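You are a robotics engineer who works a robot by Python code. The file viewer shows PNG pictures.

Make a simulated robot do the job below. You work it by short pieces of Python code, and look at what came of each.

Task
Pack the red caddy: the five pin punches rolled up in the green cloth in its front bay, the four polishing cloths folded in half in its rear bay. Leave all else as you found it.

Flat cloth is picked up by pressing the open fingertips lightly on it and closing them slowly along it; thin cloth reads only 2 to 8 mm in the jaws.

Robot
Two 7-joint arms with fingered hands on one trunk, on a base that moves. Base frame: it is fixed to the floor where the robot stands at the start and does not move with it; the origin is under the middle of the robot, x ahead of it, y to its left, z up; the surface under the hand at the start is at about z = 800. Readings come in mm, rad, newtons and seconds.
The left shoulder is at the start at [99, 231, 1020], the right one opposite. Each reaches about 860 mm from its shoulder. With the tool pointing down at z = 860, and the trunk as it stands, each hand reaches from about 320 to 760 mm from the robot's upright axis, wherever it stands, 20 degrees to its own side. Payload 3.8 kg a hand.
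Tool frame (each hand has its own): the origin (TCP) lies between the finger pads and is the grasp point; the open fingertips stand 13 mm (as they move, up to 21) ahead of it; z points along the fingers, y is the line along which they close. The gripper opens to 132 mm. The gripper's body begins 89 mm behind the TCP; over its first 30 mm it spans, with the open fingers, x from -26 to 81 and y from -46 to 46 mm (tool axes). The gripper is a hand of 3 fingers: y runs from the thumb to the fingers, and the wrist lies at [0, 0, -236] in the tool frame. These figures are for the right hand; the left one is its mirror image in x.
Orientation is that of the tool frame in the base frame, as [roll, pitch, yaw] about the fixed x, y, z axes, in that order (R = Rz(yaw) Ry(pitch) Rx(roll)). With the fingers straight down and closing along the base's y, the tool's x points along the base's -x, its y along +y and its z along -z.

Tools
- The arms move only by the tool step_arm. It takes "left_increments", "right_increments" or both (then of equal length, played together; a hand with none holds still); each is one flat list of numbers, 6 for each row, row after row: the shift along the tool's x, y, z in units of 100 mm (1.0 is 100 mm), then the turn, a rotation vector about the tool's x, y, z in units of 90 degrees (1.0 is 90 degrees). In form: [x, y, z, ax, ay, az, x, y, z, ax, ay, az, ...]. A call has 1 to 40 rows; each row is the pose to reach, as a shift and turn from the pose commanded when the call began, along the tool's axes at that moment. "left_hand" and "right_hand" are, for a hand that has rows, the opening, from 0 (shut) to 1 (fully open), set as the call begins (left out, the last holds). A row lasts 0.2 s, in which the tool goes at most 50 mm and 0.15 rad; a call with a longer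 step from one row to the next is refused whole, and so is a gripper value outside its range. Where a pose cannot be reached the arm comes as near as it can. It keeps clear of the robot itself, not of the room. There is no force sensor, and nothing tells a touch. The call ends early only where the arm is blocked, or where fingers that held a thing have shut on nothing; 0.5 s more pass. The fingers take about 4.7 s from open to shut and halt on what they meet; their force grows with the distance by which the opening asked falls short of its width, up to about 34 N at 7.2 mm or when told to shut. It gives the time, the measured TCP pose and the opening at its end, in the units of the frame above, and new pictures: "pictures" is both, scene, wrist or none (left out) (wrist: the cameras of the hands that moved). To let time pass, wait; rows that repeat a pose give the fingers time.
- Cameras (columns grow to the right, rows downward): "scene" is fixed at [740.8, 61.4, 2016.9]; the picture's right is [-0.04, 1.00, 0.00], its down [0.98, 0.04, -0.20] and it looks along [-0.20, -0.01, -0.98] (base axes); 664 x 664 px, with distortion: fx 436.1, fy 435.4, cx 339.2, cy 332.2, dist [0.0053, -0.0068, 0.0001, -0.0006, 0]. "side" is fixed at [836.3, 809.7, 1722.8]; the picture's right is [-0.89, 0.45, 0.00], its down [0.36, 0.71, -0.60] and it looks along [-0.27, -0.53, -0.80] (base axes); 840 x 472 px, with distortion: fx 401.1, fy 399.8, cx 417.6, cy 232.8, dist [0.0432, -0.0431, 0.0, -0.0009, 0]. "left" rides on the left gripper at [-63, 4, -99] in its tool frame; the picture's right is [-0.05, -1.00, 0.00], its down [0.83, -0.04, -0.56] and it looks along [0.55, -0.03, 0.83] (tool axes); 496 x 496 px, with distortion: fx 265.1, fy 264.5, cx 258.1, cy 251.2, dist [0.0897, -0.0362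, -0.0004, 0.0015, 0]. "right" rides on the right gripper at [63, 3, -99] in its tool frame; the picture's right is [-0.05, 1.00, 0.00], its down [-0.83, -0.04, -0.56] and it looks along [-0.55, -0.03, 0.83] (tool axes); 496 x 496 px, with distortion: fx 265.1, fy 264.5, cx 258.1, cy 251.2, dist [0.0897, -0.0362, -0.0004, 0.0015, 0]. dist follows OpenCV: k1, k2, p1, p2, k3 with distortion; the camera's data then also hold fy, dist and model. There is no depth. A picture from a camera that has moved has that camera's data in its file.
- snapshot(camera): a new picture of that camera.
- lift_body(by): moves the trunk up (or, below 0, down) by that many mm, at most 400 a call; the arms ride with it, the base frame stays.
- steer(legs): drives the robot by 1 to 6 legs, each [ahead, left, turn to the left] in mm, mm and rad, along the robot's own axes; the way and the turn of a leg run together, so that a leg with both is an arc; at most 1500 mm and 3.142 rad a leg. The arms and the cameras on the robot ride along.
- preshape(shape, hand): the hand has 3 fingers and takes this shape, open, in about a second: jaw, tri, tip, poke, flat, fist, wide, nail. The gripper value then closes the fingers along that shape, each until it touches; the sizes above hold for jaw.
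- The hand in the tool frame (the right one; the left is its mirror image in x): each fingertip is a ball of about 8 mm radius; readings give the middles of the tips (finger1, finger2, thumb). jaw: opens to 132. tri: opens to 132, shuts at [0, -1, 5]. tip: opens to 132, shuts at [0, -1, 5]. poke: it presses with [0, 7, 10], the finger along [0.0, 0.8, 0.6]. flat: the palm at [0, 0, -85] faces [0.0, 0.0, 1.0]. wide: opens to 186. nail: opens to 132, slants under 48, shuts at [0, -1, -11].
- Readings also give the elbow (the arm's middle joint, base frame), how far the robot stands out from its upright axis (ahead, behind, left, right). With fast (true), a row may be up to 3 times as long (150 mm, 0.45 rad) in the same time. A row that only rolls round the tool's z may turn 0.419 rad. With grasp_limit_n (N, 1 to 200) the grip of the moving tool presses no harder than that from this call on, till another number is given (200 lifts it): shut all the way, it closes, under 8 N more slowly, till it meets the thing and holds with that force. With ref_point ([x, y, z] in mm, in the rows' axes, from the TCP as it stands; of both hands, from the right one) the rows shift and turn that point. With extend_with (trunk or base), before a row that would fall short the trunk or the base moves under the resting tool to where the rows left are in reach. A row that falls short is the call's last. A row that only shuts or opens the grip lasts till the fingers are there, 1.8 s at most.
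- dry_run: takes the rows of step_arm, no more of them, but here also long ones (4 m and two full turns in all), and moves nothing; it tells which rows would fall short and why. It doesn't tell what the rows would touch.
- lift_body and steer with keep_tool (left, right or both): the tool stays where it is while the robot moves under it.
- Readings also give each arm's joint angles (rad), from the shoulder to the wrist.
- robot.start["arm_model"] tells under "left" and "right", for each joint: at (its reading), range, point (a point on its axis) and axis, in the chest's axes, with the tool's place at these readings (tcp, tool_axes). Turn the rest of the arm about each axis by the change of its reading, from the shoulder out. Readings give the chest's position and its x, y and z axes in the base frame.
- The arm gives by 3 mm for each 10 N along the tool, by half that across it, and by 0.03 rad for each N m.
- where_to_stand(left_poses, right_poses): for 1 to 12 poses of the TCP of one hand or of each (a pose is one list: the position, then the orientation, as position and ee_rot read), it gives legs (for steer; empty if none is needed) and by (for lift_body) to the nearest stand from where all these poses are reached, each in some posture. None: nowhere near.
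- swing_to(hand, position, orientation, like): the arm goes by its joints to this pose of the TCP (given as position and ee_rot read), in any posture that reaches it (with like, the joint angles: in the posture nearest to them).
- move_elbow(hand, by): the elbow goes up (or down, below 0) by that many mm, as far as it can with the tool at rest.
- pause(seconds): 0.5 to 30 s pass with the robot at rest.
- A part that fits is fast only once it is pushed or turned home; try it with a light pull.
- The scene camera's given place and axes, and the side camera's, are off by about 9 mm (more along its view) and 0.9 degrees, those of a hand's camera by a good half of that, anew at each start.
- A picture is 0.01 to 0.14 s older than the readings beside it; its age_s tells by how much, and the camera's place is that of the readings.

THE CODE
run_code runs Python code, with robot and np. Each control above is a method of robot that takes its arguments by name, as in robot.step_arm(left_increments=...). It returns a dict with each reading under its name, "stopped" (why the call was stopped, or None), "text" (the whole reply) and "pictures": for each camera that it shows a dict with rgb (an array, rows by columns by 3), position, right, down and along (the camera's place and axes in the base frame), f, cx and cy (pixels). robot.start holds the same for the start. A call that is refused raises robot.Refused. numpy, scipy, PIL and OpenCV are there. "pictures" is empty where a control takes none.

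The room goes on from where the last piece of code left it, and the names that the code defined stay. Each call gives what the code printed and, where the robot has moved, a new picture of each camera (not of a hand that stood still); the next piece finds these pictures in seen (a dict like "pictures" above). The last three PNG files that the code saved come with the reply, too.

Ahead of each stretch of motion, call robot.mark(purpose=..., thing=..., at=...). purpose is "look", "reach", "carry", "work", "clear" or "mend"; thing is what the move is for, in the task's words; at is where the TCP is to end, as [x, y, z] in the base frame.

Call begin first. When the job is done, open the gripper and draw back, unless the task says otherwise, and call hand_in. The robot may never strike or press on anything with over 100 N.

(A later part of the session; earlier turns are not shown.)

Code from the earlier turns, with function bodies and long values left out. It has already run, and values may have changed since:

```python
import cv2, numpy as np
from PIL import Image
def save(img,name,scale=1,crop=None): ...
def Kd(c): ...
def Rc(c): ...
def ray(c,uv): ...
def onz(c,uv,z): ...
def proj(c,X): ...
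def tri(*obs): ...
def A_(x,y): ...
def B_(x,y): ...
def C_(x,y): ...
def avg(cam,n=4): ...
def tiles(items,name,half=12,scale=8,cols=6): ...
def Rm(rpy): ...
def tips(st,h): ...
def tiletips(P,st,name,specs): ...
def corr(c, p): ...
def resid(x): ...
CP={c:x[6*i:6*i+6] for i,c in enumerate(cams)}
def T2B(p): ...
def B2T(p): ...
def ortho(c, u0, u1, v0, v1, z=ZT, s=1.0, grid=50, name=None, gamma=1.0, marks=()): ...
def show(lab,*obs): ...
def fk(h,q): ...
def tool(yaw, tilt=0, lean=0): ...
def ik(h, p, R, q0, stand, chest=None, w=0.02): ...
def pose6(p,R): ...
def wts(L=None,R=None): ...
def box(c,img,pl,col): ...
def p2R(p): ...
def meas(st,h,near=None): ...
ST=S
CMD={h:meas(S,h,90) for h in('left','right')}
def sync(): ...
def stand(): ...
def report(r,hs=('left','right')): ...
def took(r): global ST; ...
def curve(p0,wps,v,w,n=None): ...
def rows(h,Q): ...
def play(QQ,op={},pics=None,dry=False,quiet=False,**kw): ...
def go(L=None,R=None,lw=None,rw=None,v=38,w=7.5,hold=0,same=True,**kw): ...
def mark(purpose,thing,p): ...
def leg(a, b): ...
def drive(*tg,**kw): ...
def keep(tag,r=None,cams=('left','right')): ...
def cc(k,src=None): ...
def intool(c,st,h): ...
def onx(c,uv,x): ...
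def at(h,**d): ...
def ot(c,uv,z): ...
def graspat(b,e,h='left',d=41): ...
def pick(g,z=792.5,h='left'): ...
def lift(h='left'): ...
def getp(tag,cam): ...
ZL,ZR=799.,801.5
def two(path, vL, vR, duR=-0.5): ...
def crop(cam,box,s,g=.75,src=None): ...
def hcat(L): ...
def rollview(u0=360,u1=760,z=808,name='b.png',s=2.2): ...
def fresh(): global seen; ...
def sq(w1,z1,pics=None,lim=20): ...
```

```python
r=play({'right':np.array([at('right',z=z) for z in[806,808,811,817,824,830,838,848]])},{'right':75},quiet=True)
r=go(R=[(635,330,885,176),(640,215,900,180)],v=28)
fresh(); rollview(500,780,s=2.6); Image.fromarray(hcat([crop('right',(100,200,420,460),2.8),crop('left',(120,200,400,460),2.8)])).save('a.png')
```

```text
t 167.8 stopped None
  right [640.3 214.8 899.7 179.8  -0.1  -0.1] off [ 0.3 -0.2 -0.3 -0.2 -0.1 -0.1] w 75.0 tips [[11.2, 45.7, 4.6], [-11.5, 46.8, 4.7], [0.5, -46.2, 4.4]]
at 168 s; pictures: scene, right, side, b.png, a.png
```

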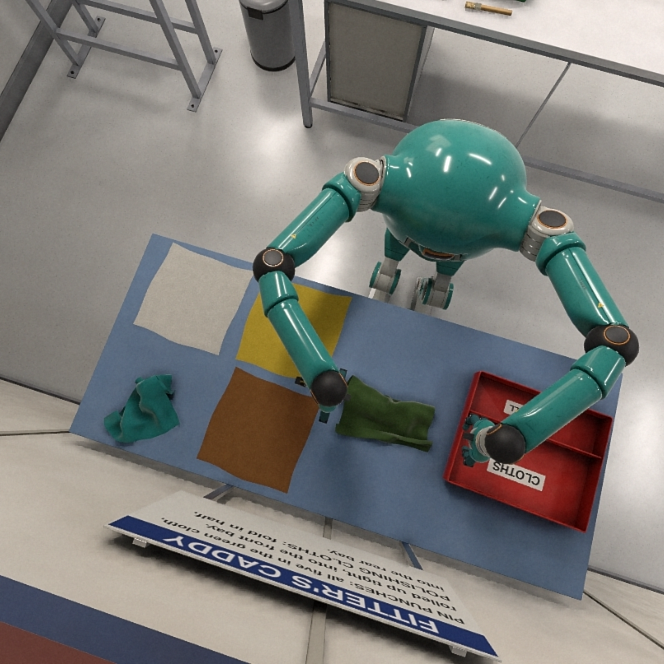

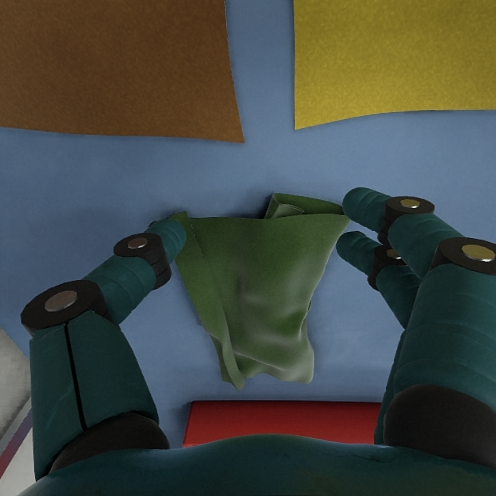

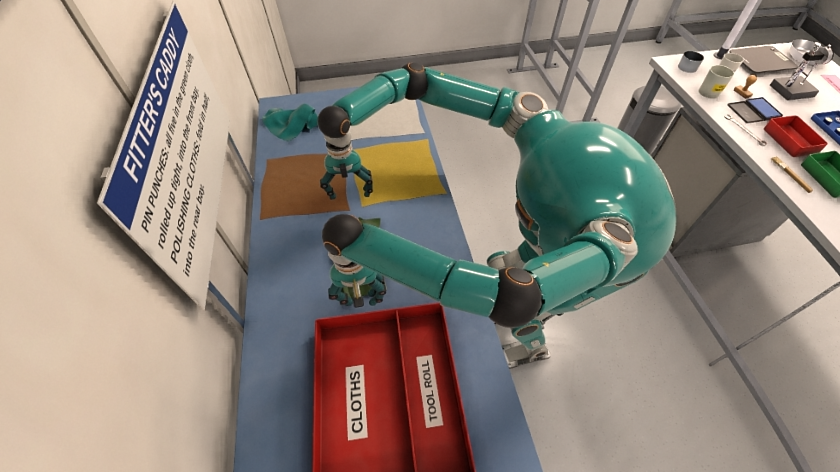

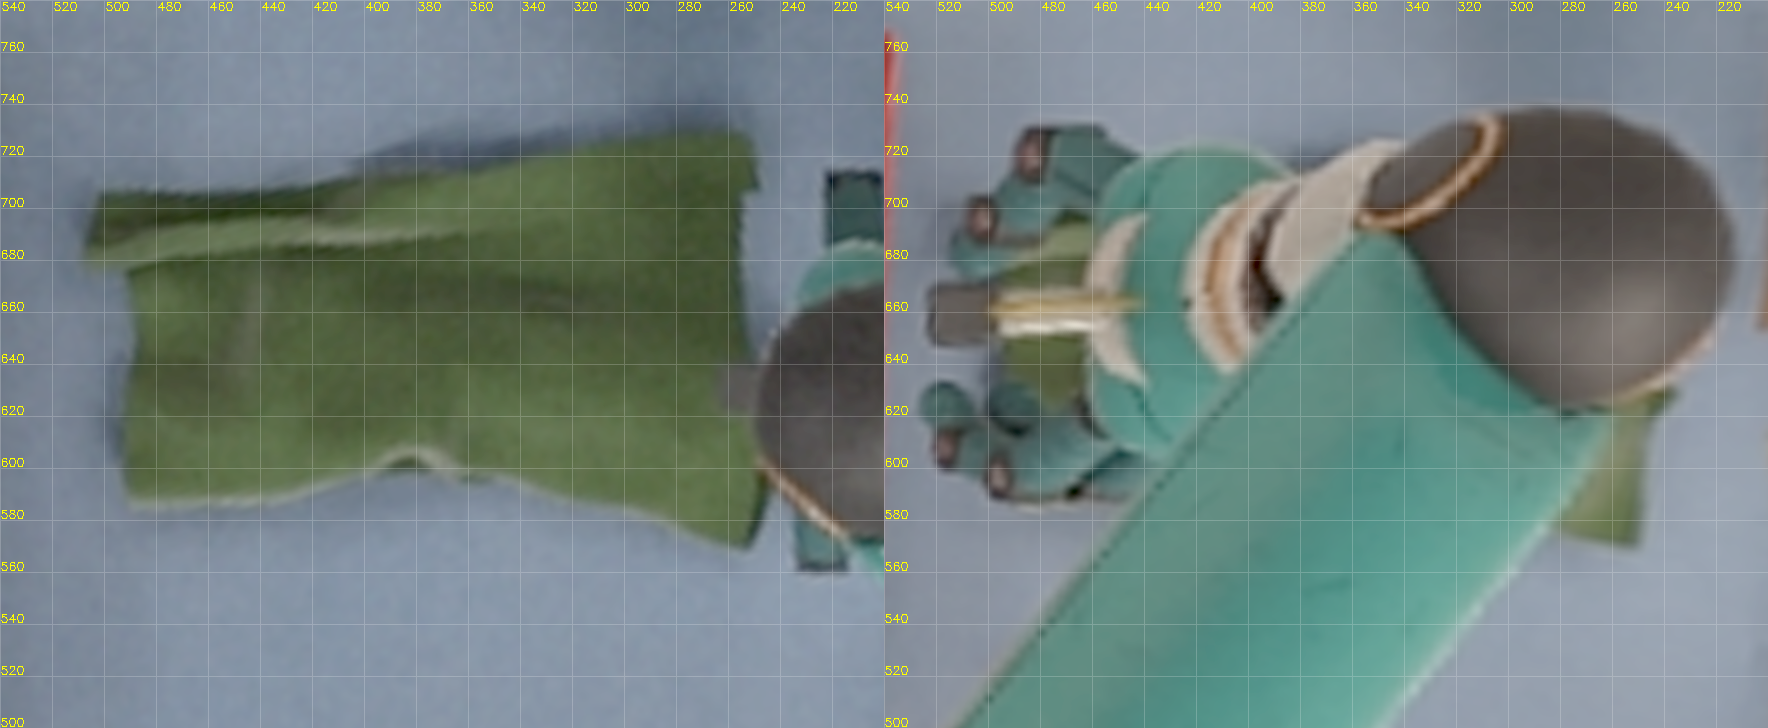

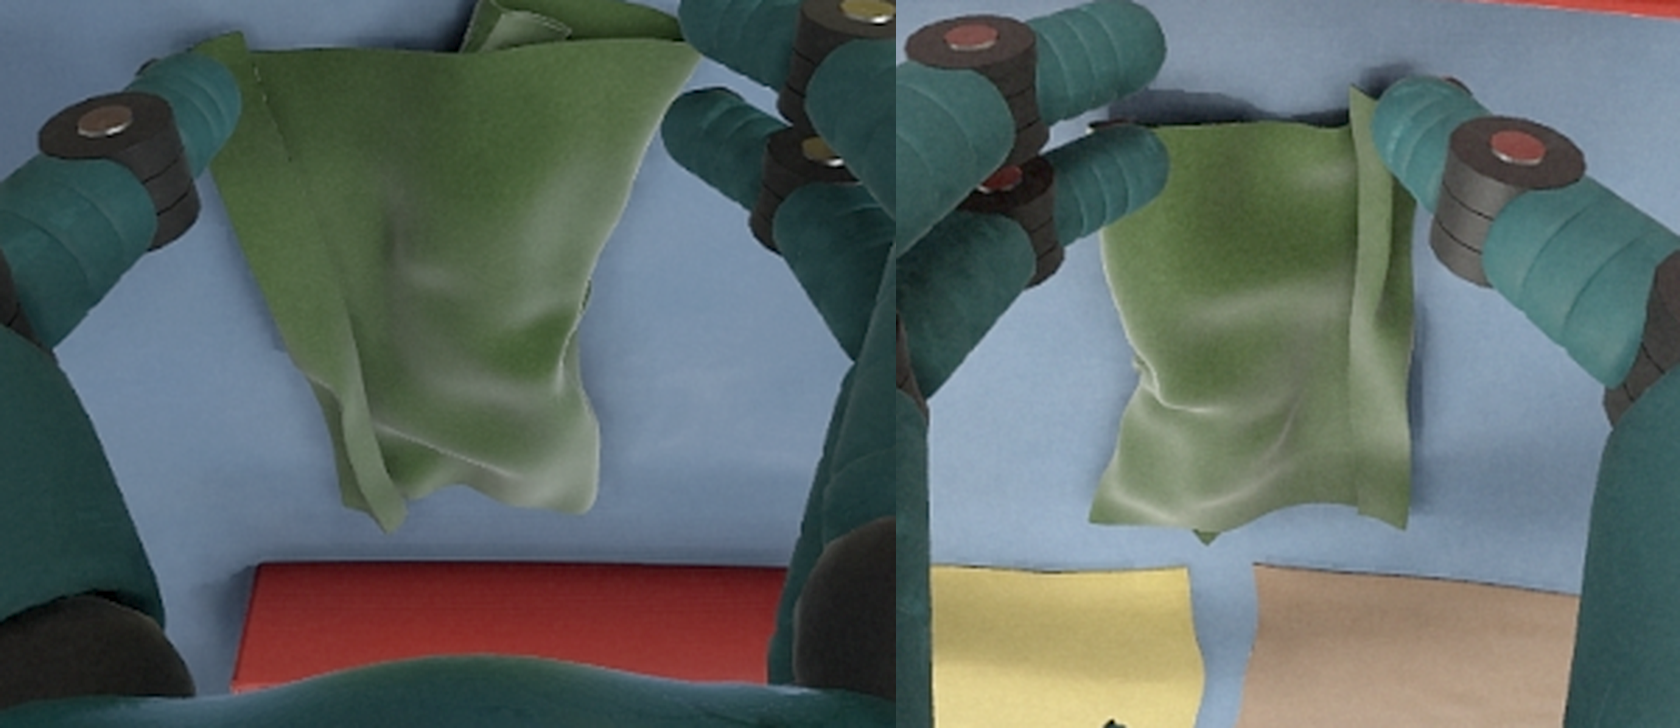

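```python
keep('sloppy')
a=ortho(cc('left'),560,760,400,540,z=802,s=5,grid=10,gamma=.6); b=ortho(cc('right'),560,760,220,360,z=804,s=5,grid=10,gamma=.6)
Image.fromarray(np.hstack([a,b])).save('a.png')
```

```text
at 168 s; pictures: a.png
```

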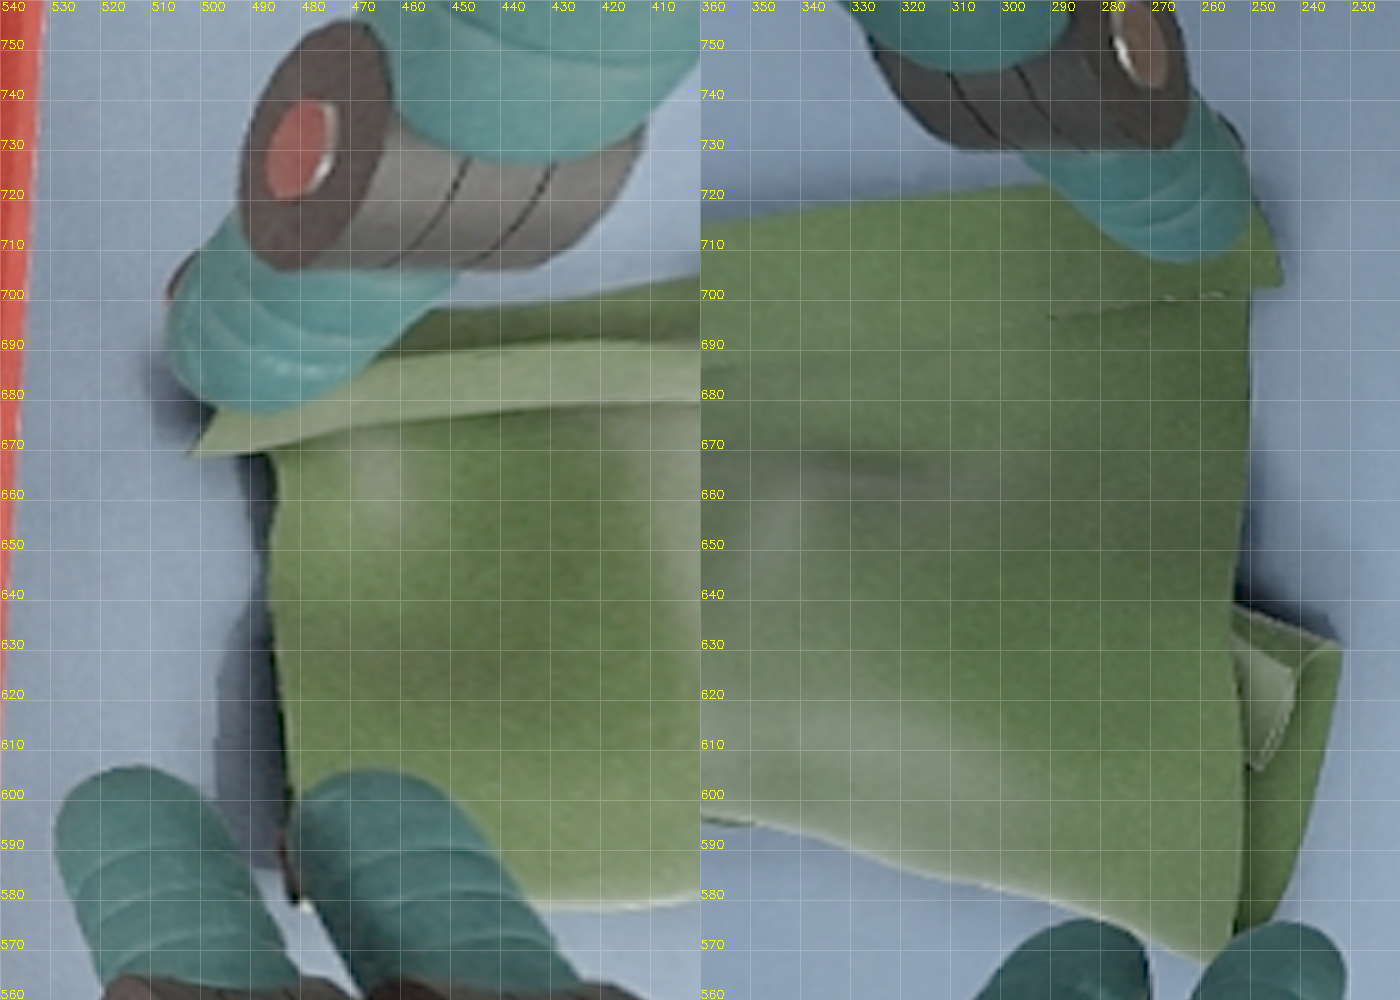

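```python
mark('mend','green cloth',(690,370,813))
r=robot.preshape(shape='jaw',hand='right'); took(r)
QL=curve(CMD['left'],[(672,475,885,180),(679,463,840,180),(679,463,811,180)],11,5)
QR=curve(CMD['right'],[(688,272,875,180),(698,283,840,180),(698,283,813.3,180)],11,5,22)
QL=curve(CMD['left'],[(672,475,885,180),(679,463,840,180),(679,463,811,180)],11,5,22)
r=play({'left':QL,'right':QR},{'left':28,'right':34})
fresh(); Image.fromarray(hcat([crop('right',(100,100,420,400),2.6),crop('left',(100,100,420,400),2.6)])).save('a.png')
```

```text
t 173.4 stopped None
  left [679.5 463.  813.  179.9   0.   -0.2] off [ 0.5 -0.   2.  -0.1  0.  -0.2] w 27.3 tips [[-11.6, 21.6, 5.0], [12.5, 21.3, 4.4], [0.9, -23.2, 4.2]]
  right [697.7 283.4 815.  179.8  -0.2  -0.2] off [-0.3  0.4  1.7 -0.2 -0.2 -0.2] w 33.8 tips [[12.5, 25.8, 4.6], [-12.4, 24.9, 4.8], [-0.5, -26.1, 4.0]]
at 174 s; pictures: scene, right, left, side, a.png
```

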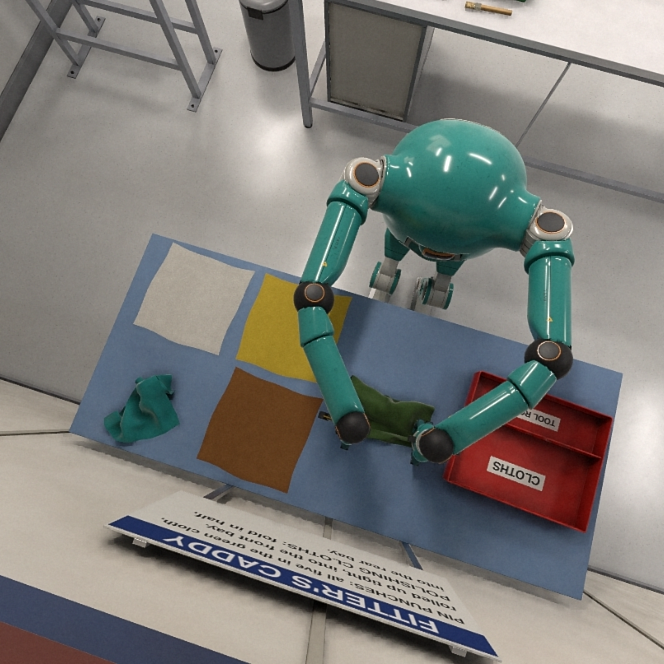

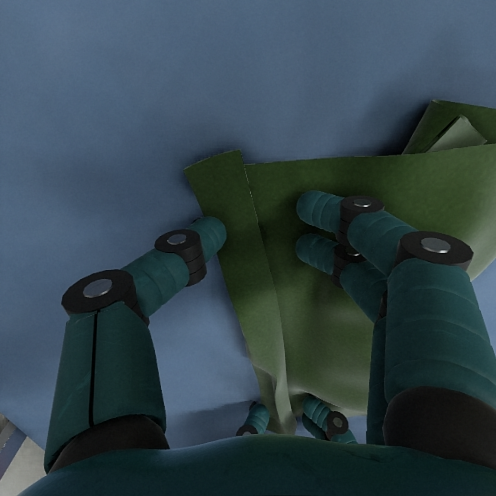

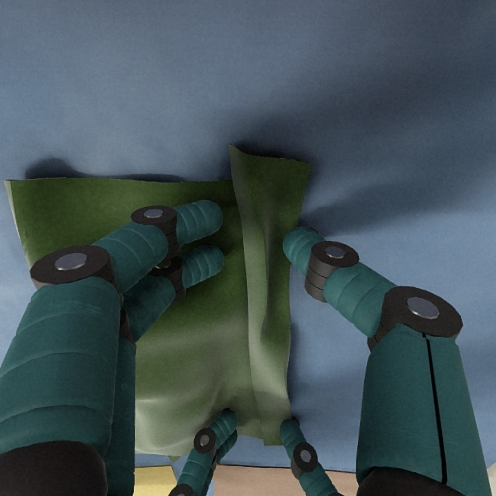

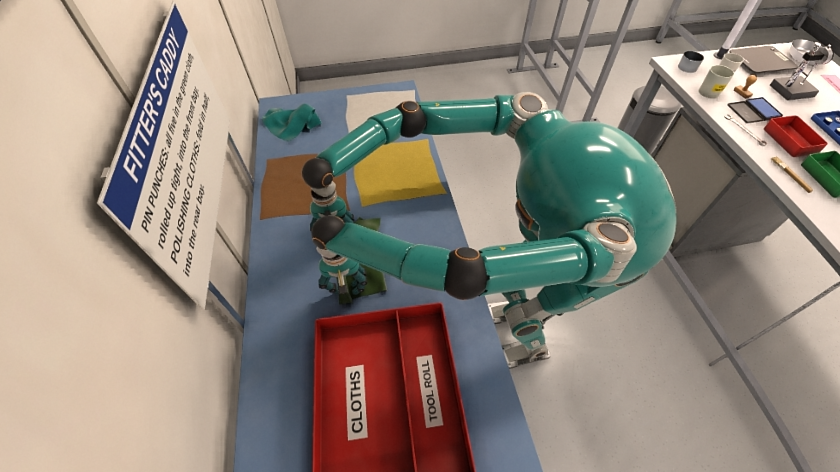

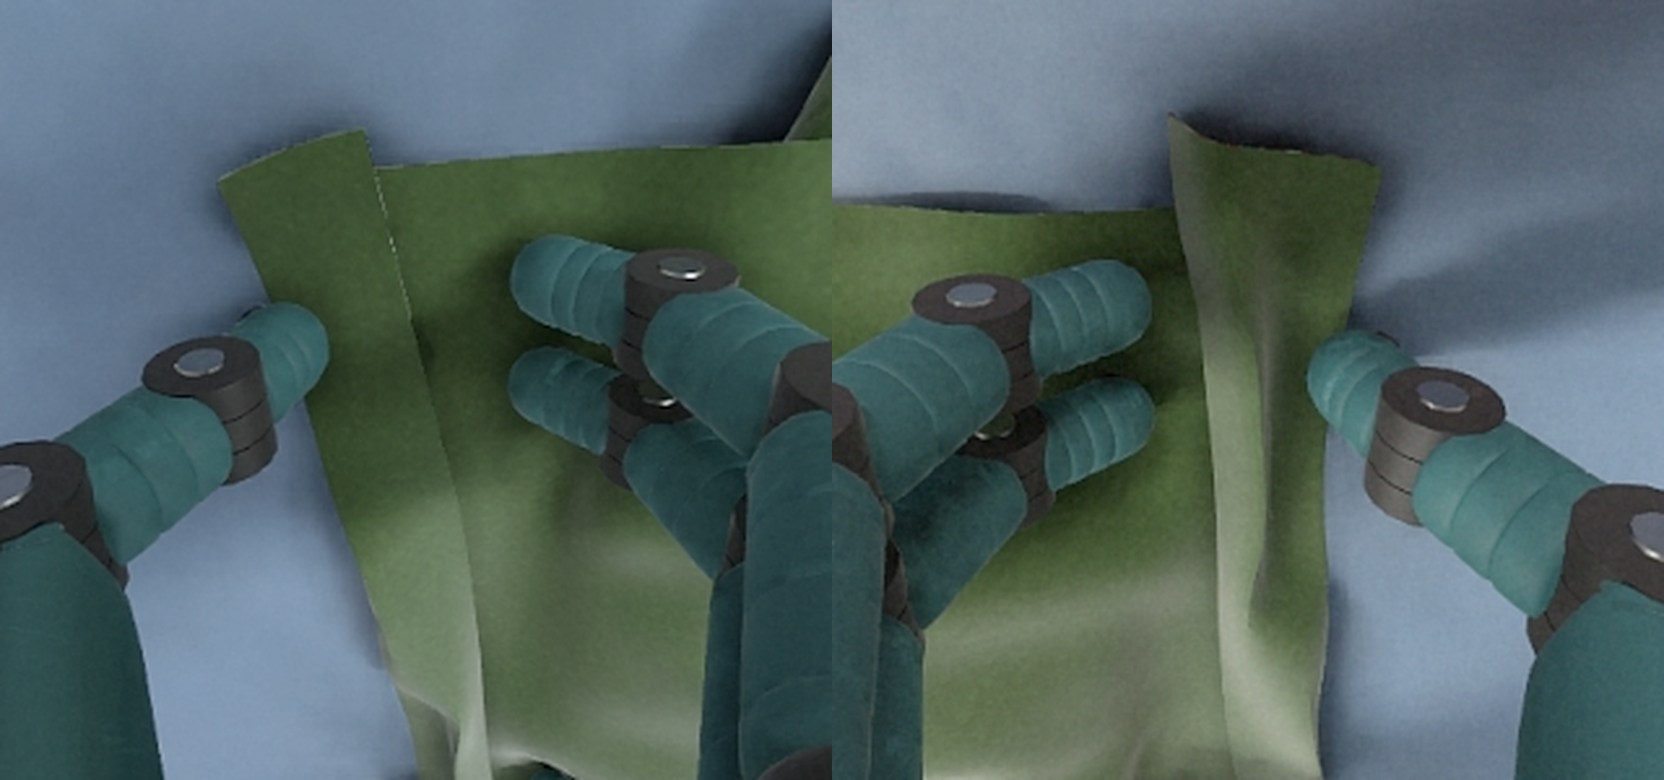

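```python
r=play({'left':np.array([at('left',du=-d) for d in[2,4,6,8,10,10,10,10]]),'right':np.array([at('right',du=-d) for d in[2,4,6,8,10,12,12,12]])},{'left':0,'right':0},grasp_limit_n=15)
r=go([(664,463,835,180),(635,463,878,180),(580,464,898,180)],[(680,283,838,180),(645,282,886,180),(578,280,908,180)],v=14)
fresh(); rollview(500,780,s=2.6); Image.fromarray(hcat([crop('right',(60,60,420,440),2.3),crop('left',(100,60,460,440),2.3)])).save('a.png')
```

```text
t 176.3 stopped None
  left [669.8 462.6 812.9 180.1  -0.2  -0.2] off [ 0.8 -0.4  1.9  0.1 -0.2 -0.2] w 0.0 tips [[-12.4, 7.3, 5.8], [12.5, 4.8, 6.2], [-0.2, -8.6, 4.9]]
  right [685.7 283.3 816.1 179.8  -0.2  -0.2] off [-0.3  0.3  2.8 -0.2 -0.2 -0.2] w 0.0 tips [[12.1, 5.6, 6.2], [-11.6, 6.0, 6.4], [0.5, -8.9, 5.0]]
t 179.6 stopped None
  left [580.3 463.  897.9 179.9   0.    0. ] off [ 0.3 -1.  -0.1 -0.1  0.   0. ] w 0.0 tips [[-12.1, 5.9, 4.7], [11.4, 5.3, 4.7], [0.3, -6.5, 4.2]]
  right [578.  280.6 908.2 179.8  -0.3  -0. ] off [ 0.   0.6  0.2 -0.2 -0.3 -0. ] w 0.0 tips [[12.1, 5.6, 6.2], [-11.6, 6.0, 6.4], [-0.5, -7.4, 4.9]]
at 181 s; pictures: scene, right, left, side, b.png, a.png
```

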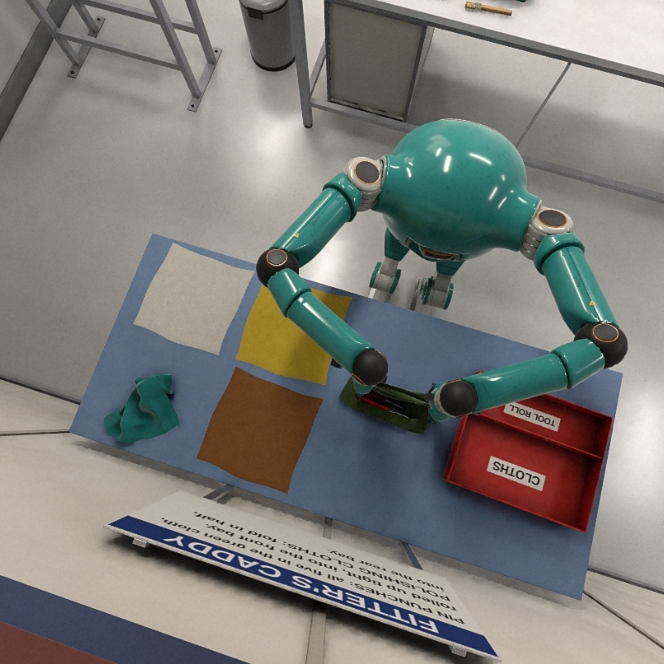

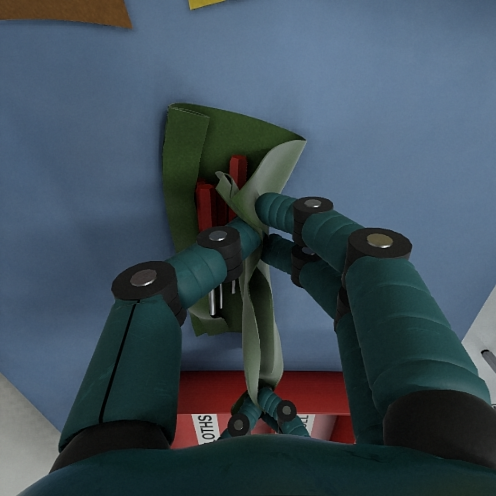

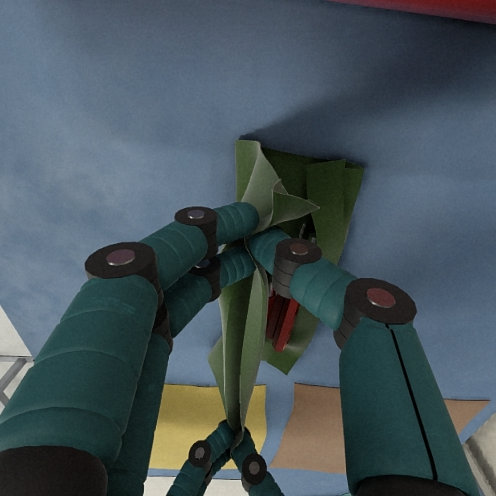

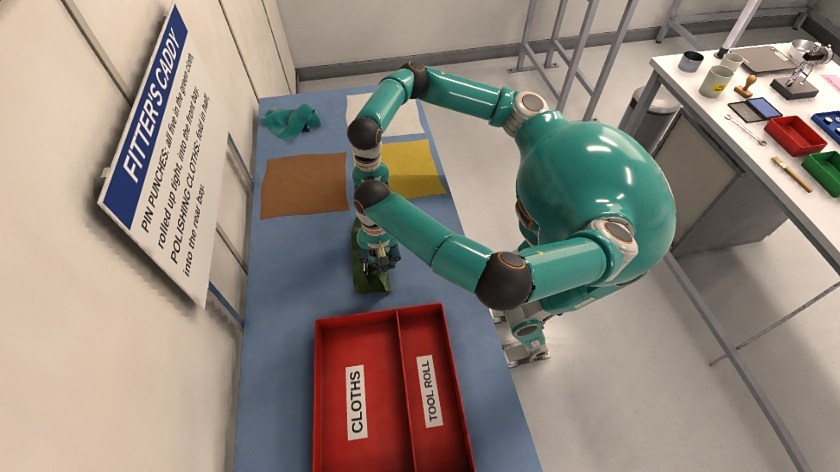

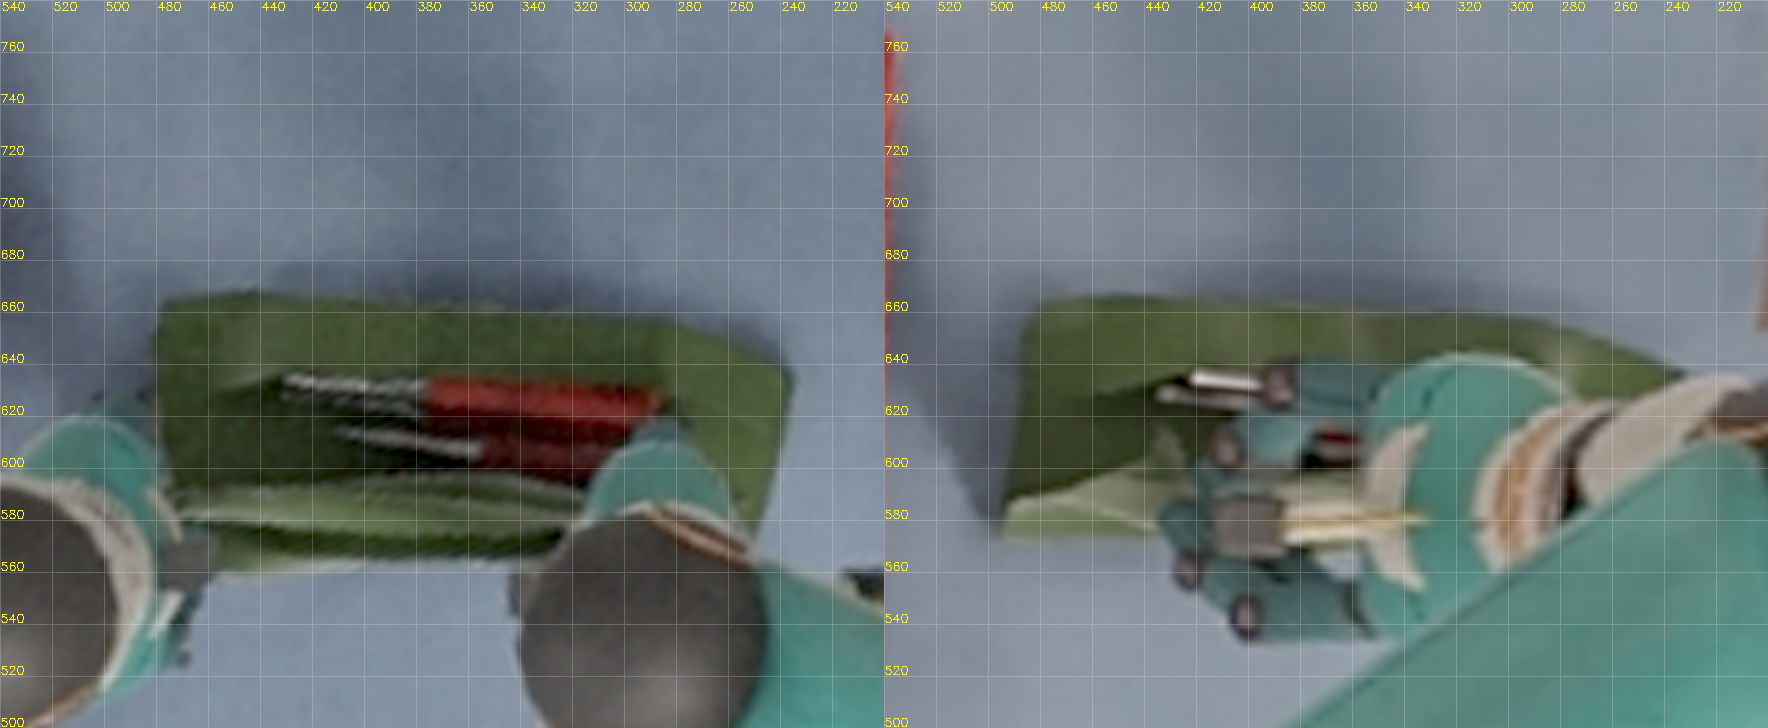

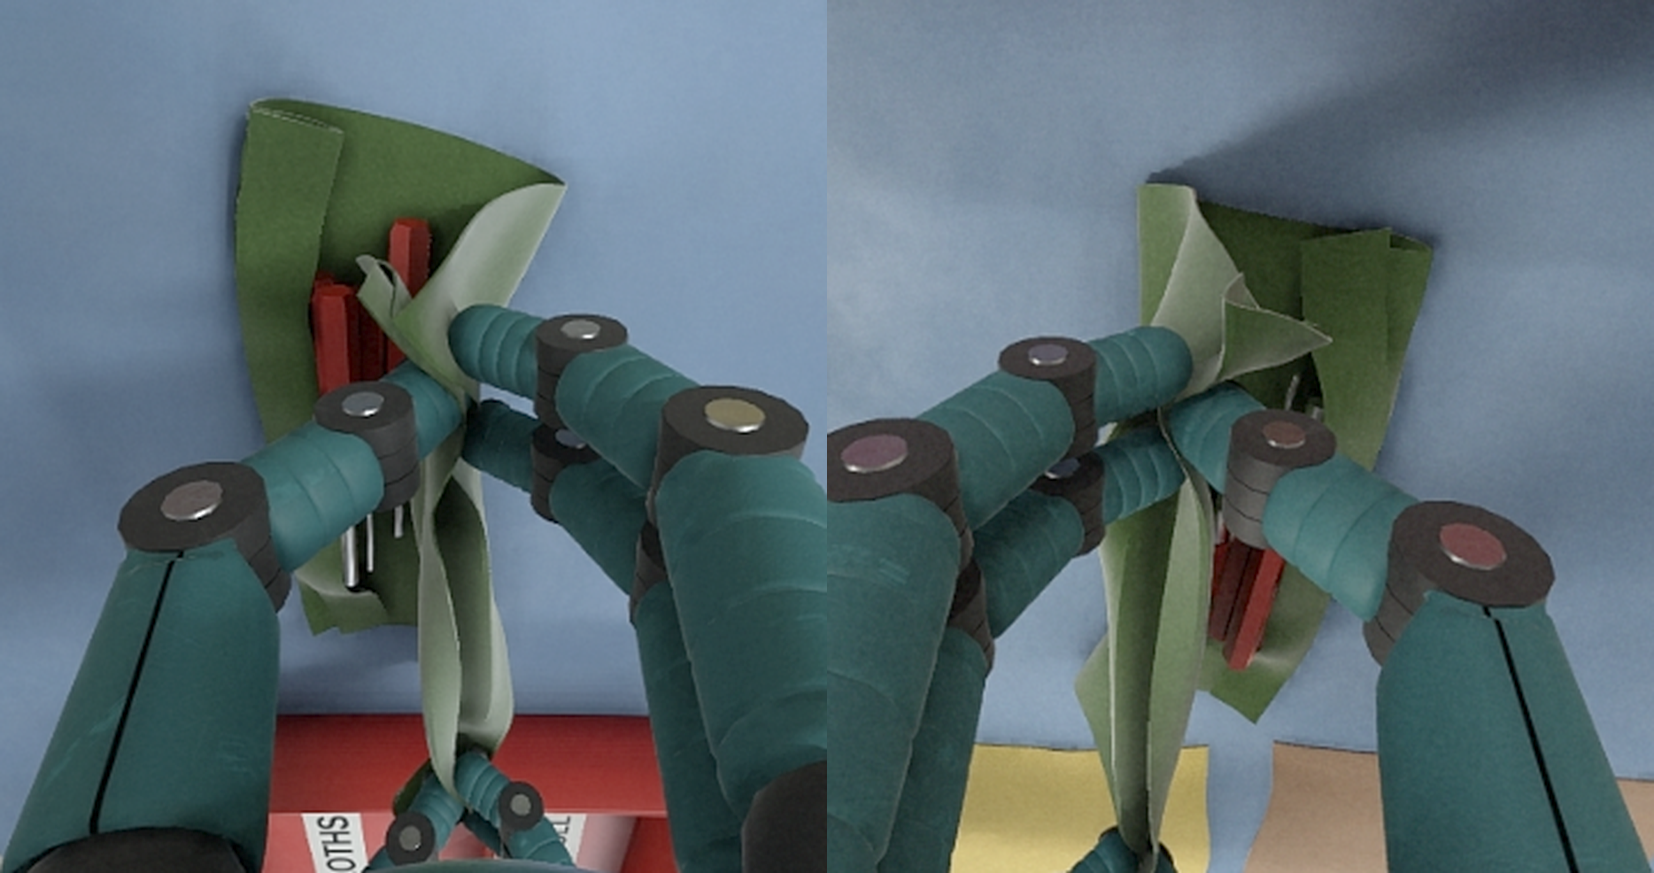

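```python
keep('open')
r=go([(603,454,936,180)],[(596,271,942,180)],v=12)
fresh(); rollview(500,780,s=2.6); Image.fromarray(hcat([crop('right',(100,60,400,400),2.6),crop('left',(130,60,430,400),2.6)])).save('a.png')
```

```text
t 182.3 stopped None
  left [603.2 453.6 935.9 179.8   0.    0. ] off [ 0.2 -0.4 -0.1 -0.2  0.   0. ] w 0.0 tips [[-12.1, 5.9, 4.7], [11.4, 5.3, 4.7], [0.3, -6.5, 4.2]]
  right [596.  271.8 942.4 179.7  -0.2  -0. ] off [-0.   0.8  0.4 -0.3 -0.2 -0. ] w 0.0 tips [[12.1, 5.6, 6.2], [-11.6, 6.0, 6.4], [-0.5, -7.4, 4.9]]
at 183 s; pictures: scene, right, left, side, b.png, a.png
```

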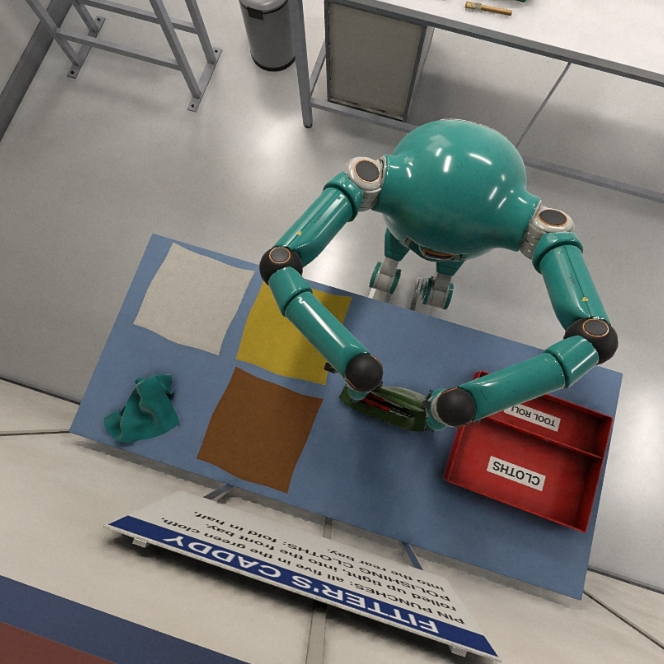

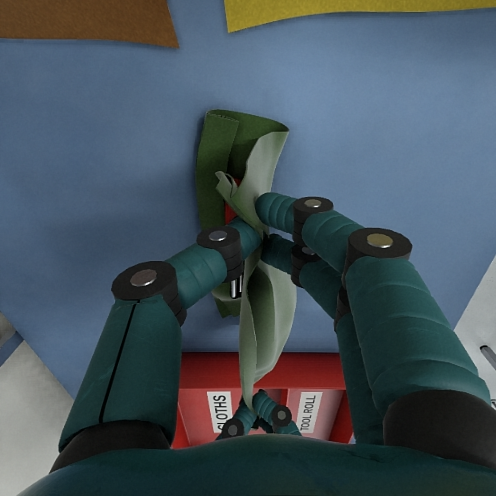

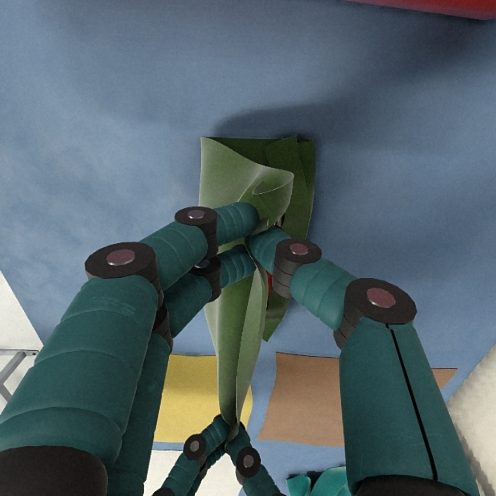

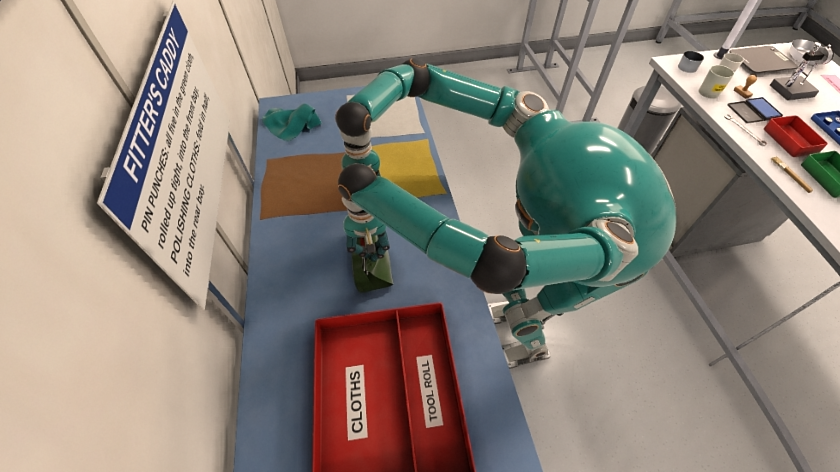

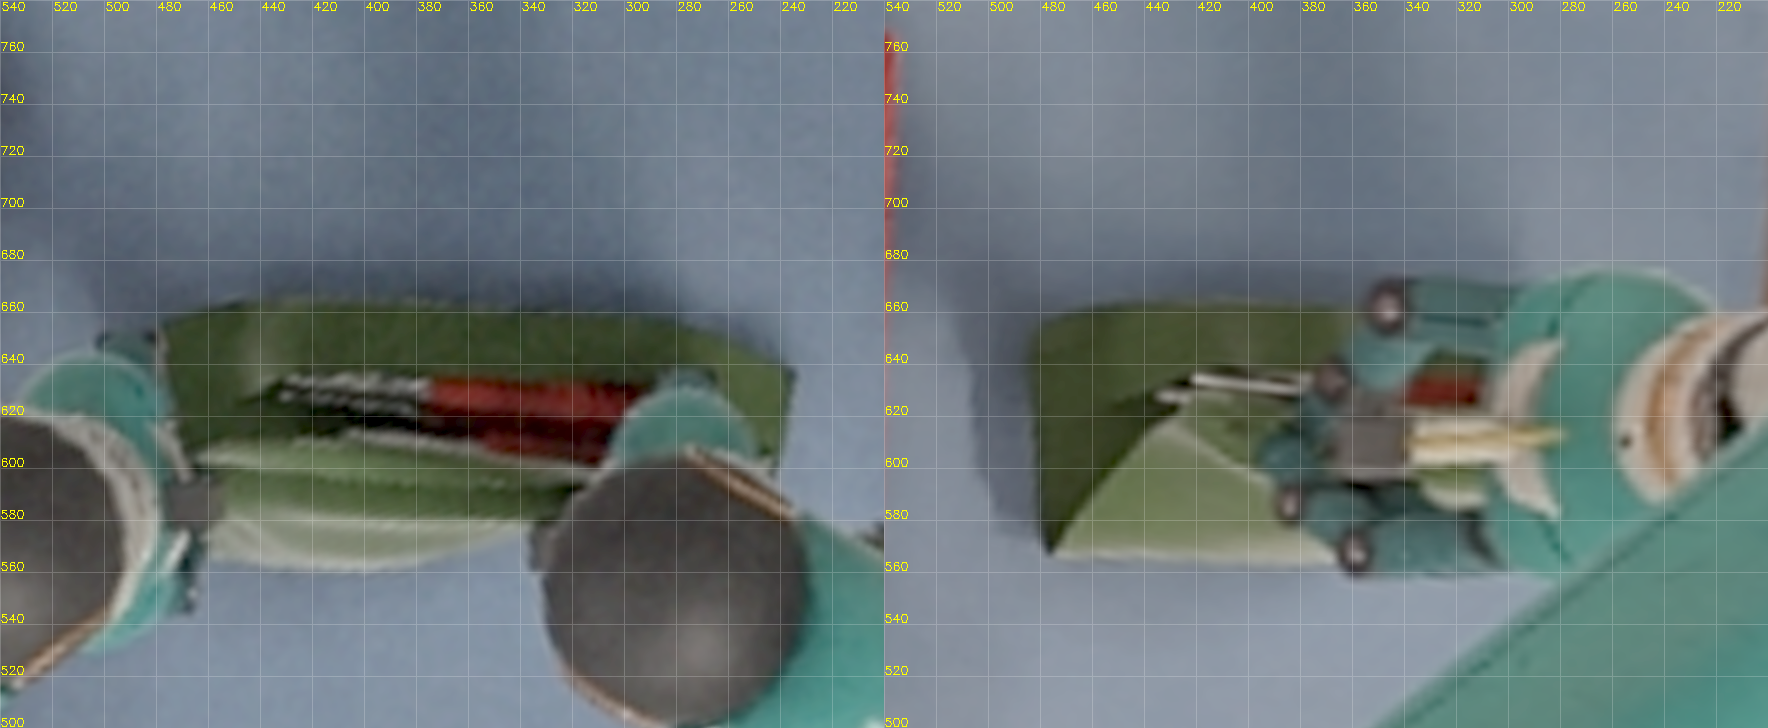

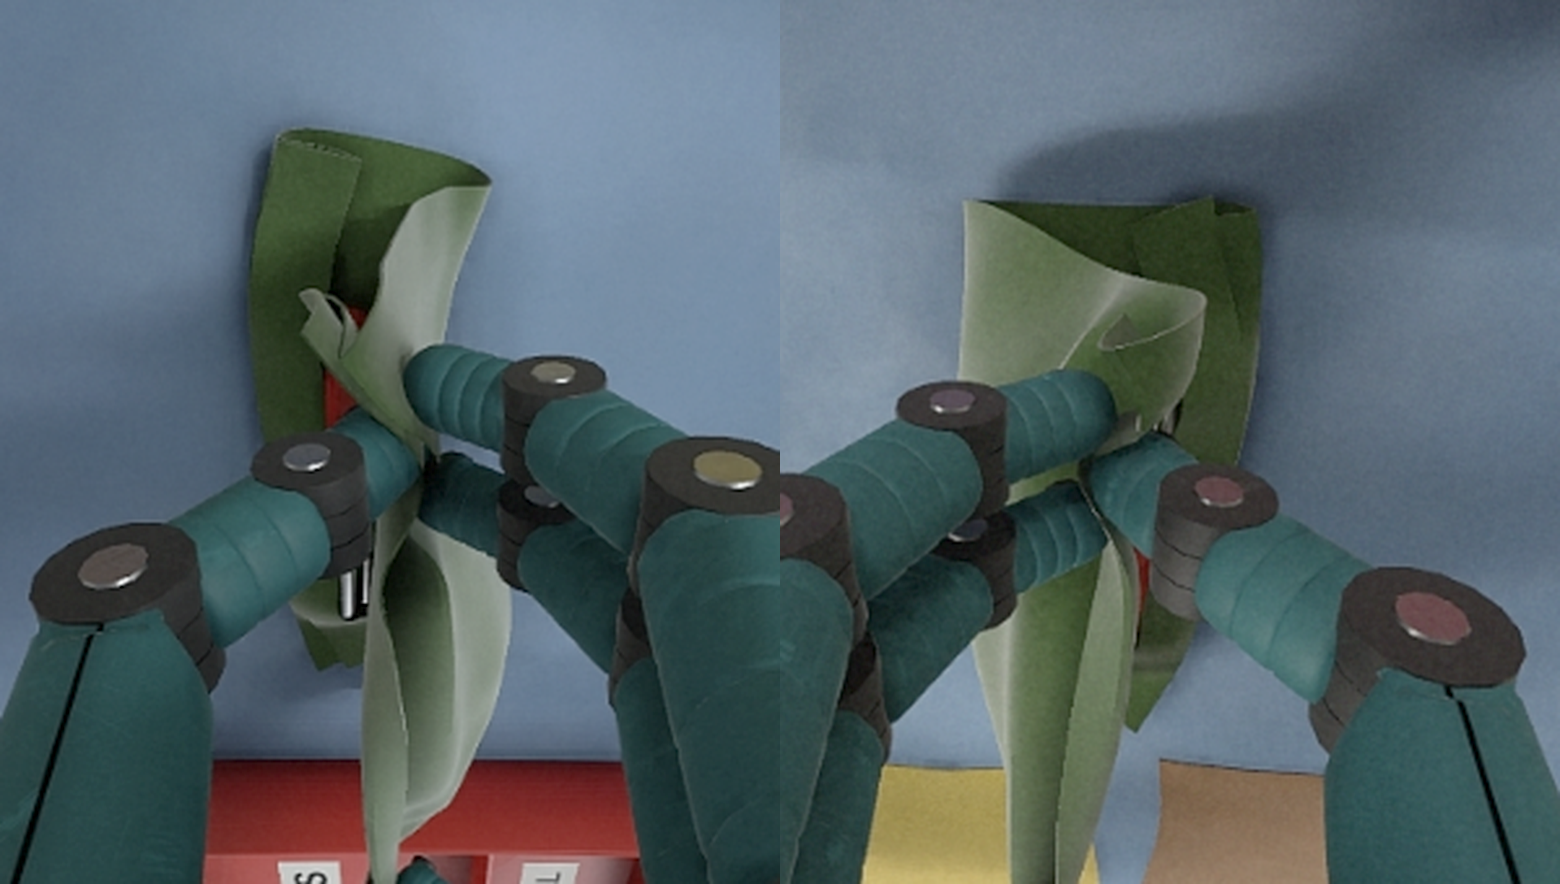

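```python
a=ortho(corr(getp('open','left')['c'],CP['left']),560,690,380,510,z=804,s=5.5,grid=10,gamma=.6); b=ortho(corr(getp('open','right')['c'],CP['right']),560,690,220,350,z=808,s=5.5,grid=10,gamma=.6)
c_=ortho(cc('left'),560,690,380,510,z=804,s=5.5,grid=10,gamma=.6); d_=ortho(cc('right'),560,690,220,350,z=806,s=5.5,grid=10,gamma=.6)
Image.fromarray(np.vstack([np.hstack([a,b]),np.hstack([c_,d_])])).save('a.png')
```

```text
at 183 s; pictures: a.png
```

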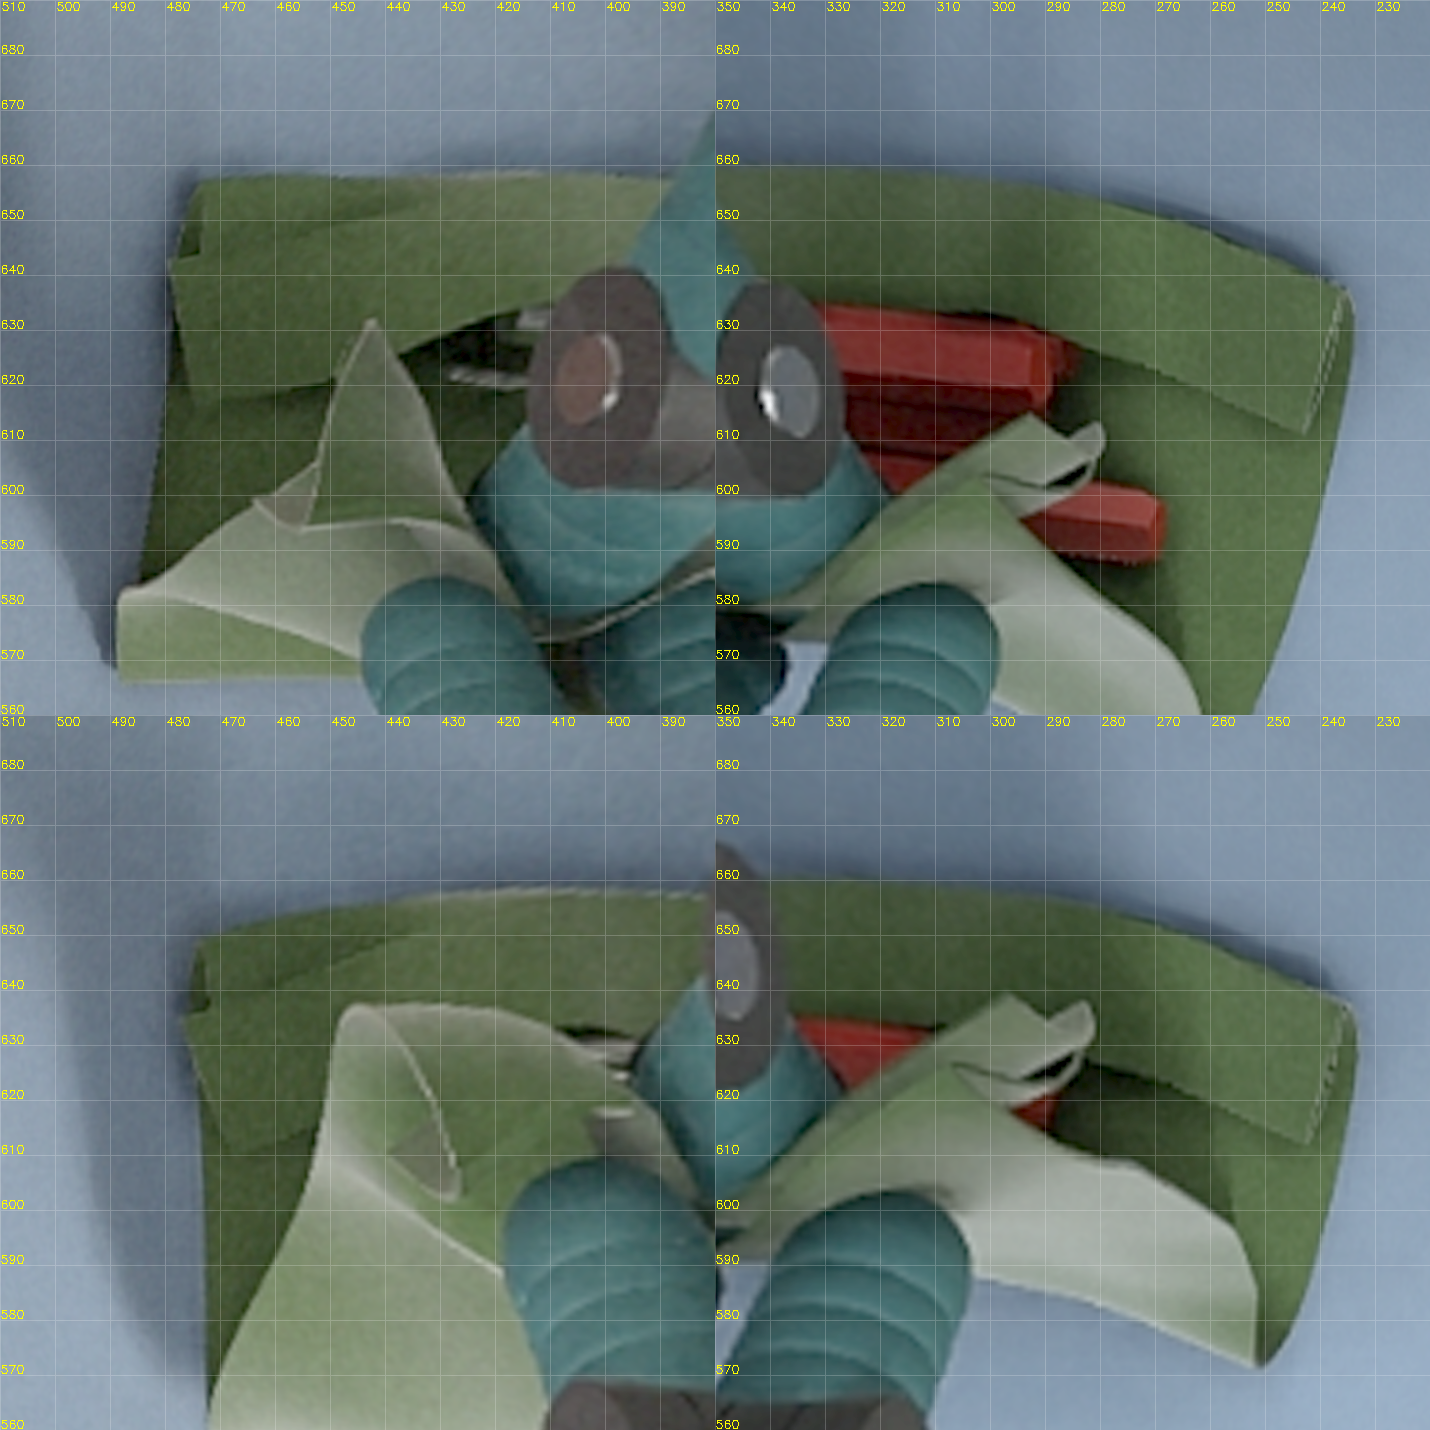

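```python
mark('work','green cloth',(720,362,815))
Lp=[(645,452,ZL+153,180,-3),(700,450,ZL+120,180,-8),(735,448,ZL+70,180,-12),(733,448,ZL+18,180,-12)]
Rp=[(630,269,ZR+141,180,-3),(680,267,ZR+113,180,-8),(714,266,ZR+68,180,-12),(711,266,ZR+18,180,-12)]
r=go(Lp,Rp,v=16)
fresh(); rollview(500,780,s=2.6); Image.fromarray(hcat([crop('right',(150,100,496,440),2.3),crop('left',(0,100,346,440),2.3)])).save('a.png')
```

```text
t 186.4 stopped None
  left [733.1 447.5 816.6 180.  -11.9  -0.1] off [ 0.1 -0.5 -0.4  0.   0.1 -0.1] w 0.0 tips [[-12.1, 5.9, 4.7], [11.4, 5.3, 4.7], [0.3, -6.5, 4.2]]
  right [711.5 266.8 820.8 179.8 -12.3  -0. ] off [ 0.5  0.8  1.3 -0.2 -0.3 -0. ] w 0.0 tips [[12.1, 5.6, 6.2], [-11.6, 6.0, 6.4], [-0.5, -7.4, 4.9]]
at 186 s; pictures: scene, right, left, side, b.png, a.png
```

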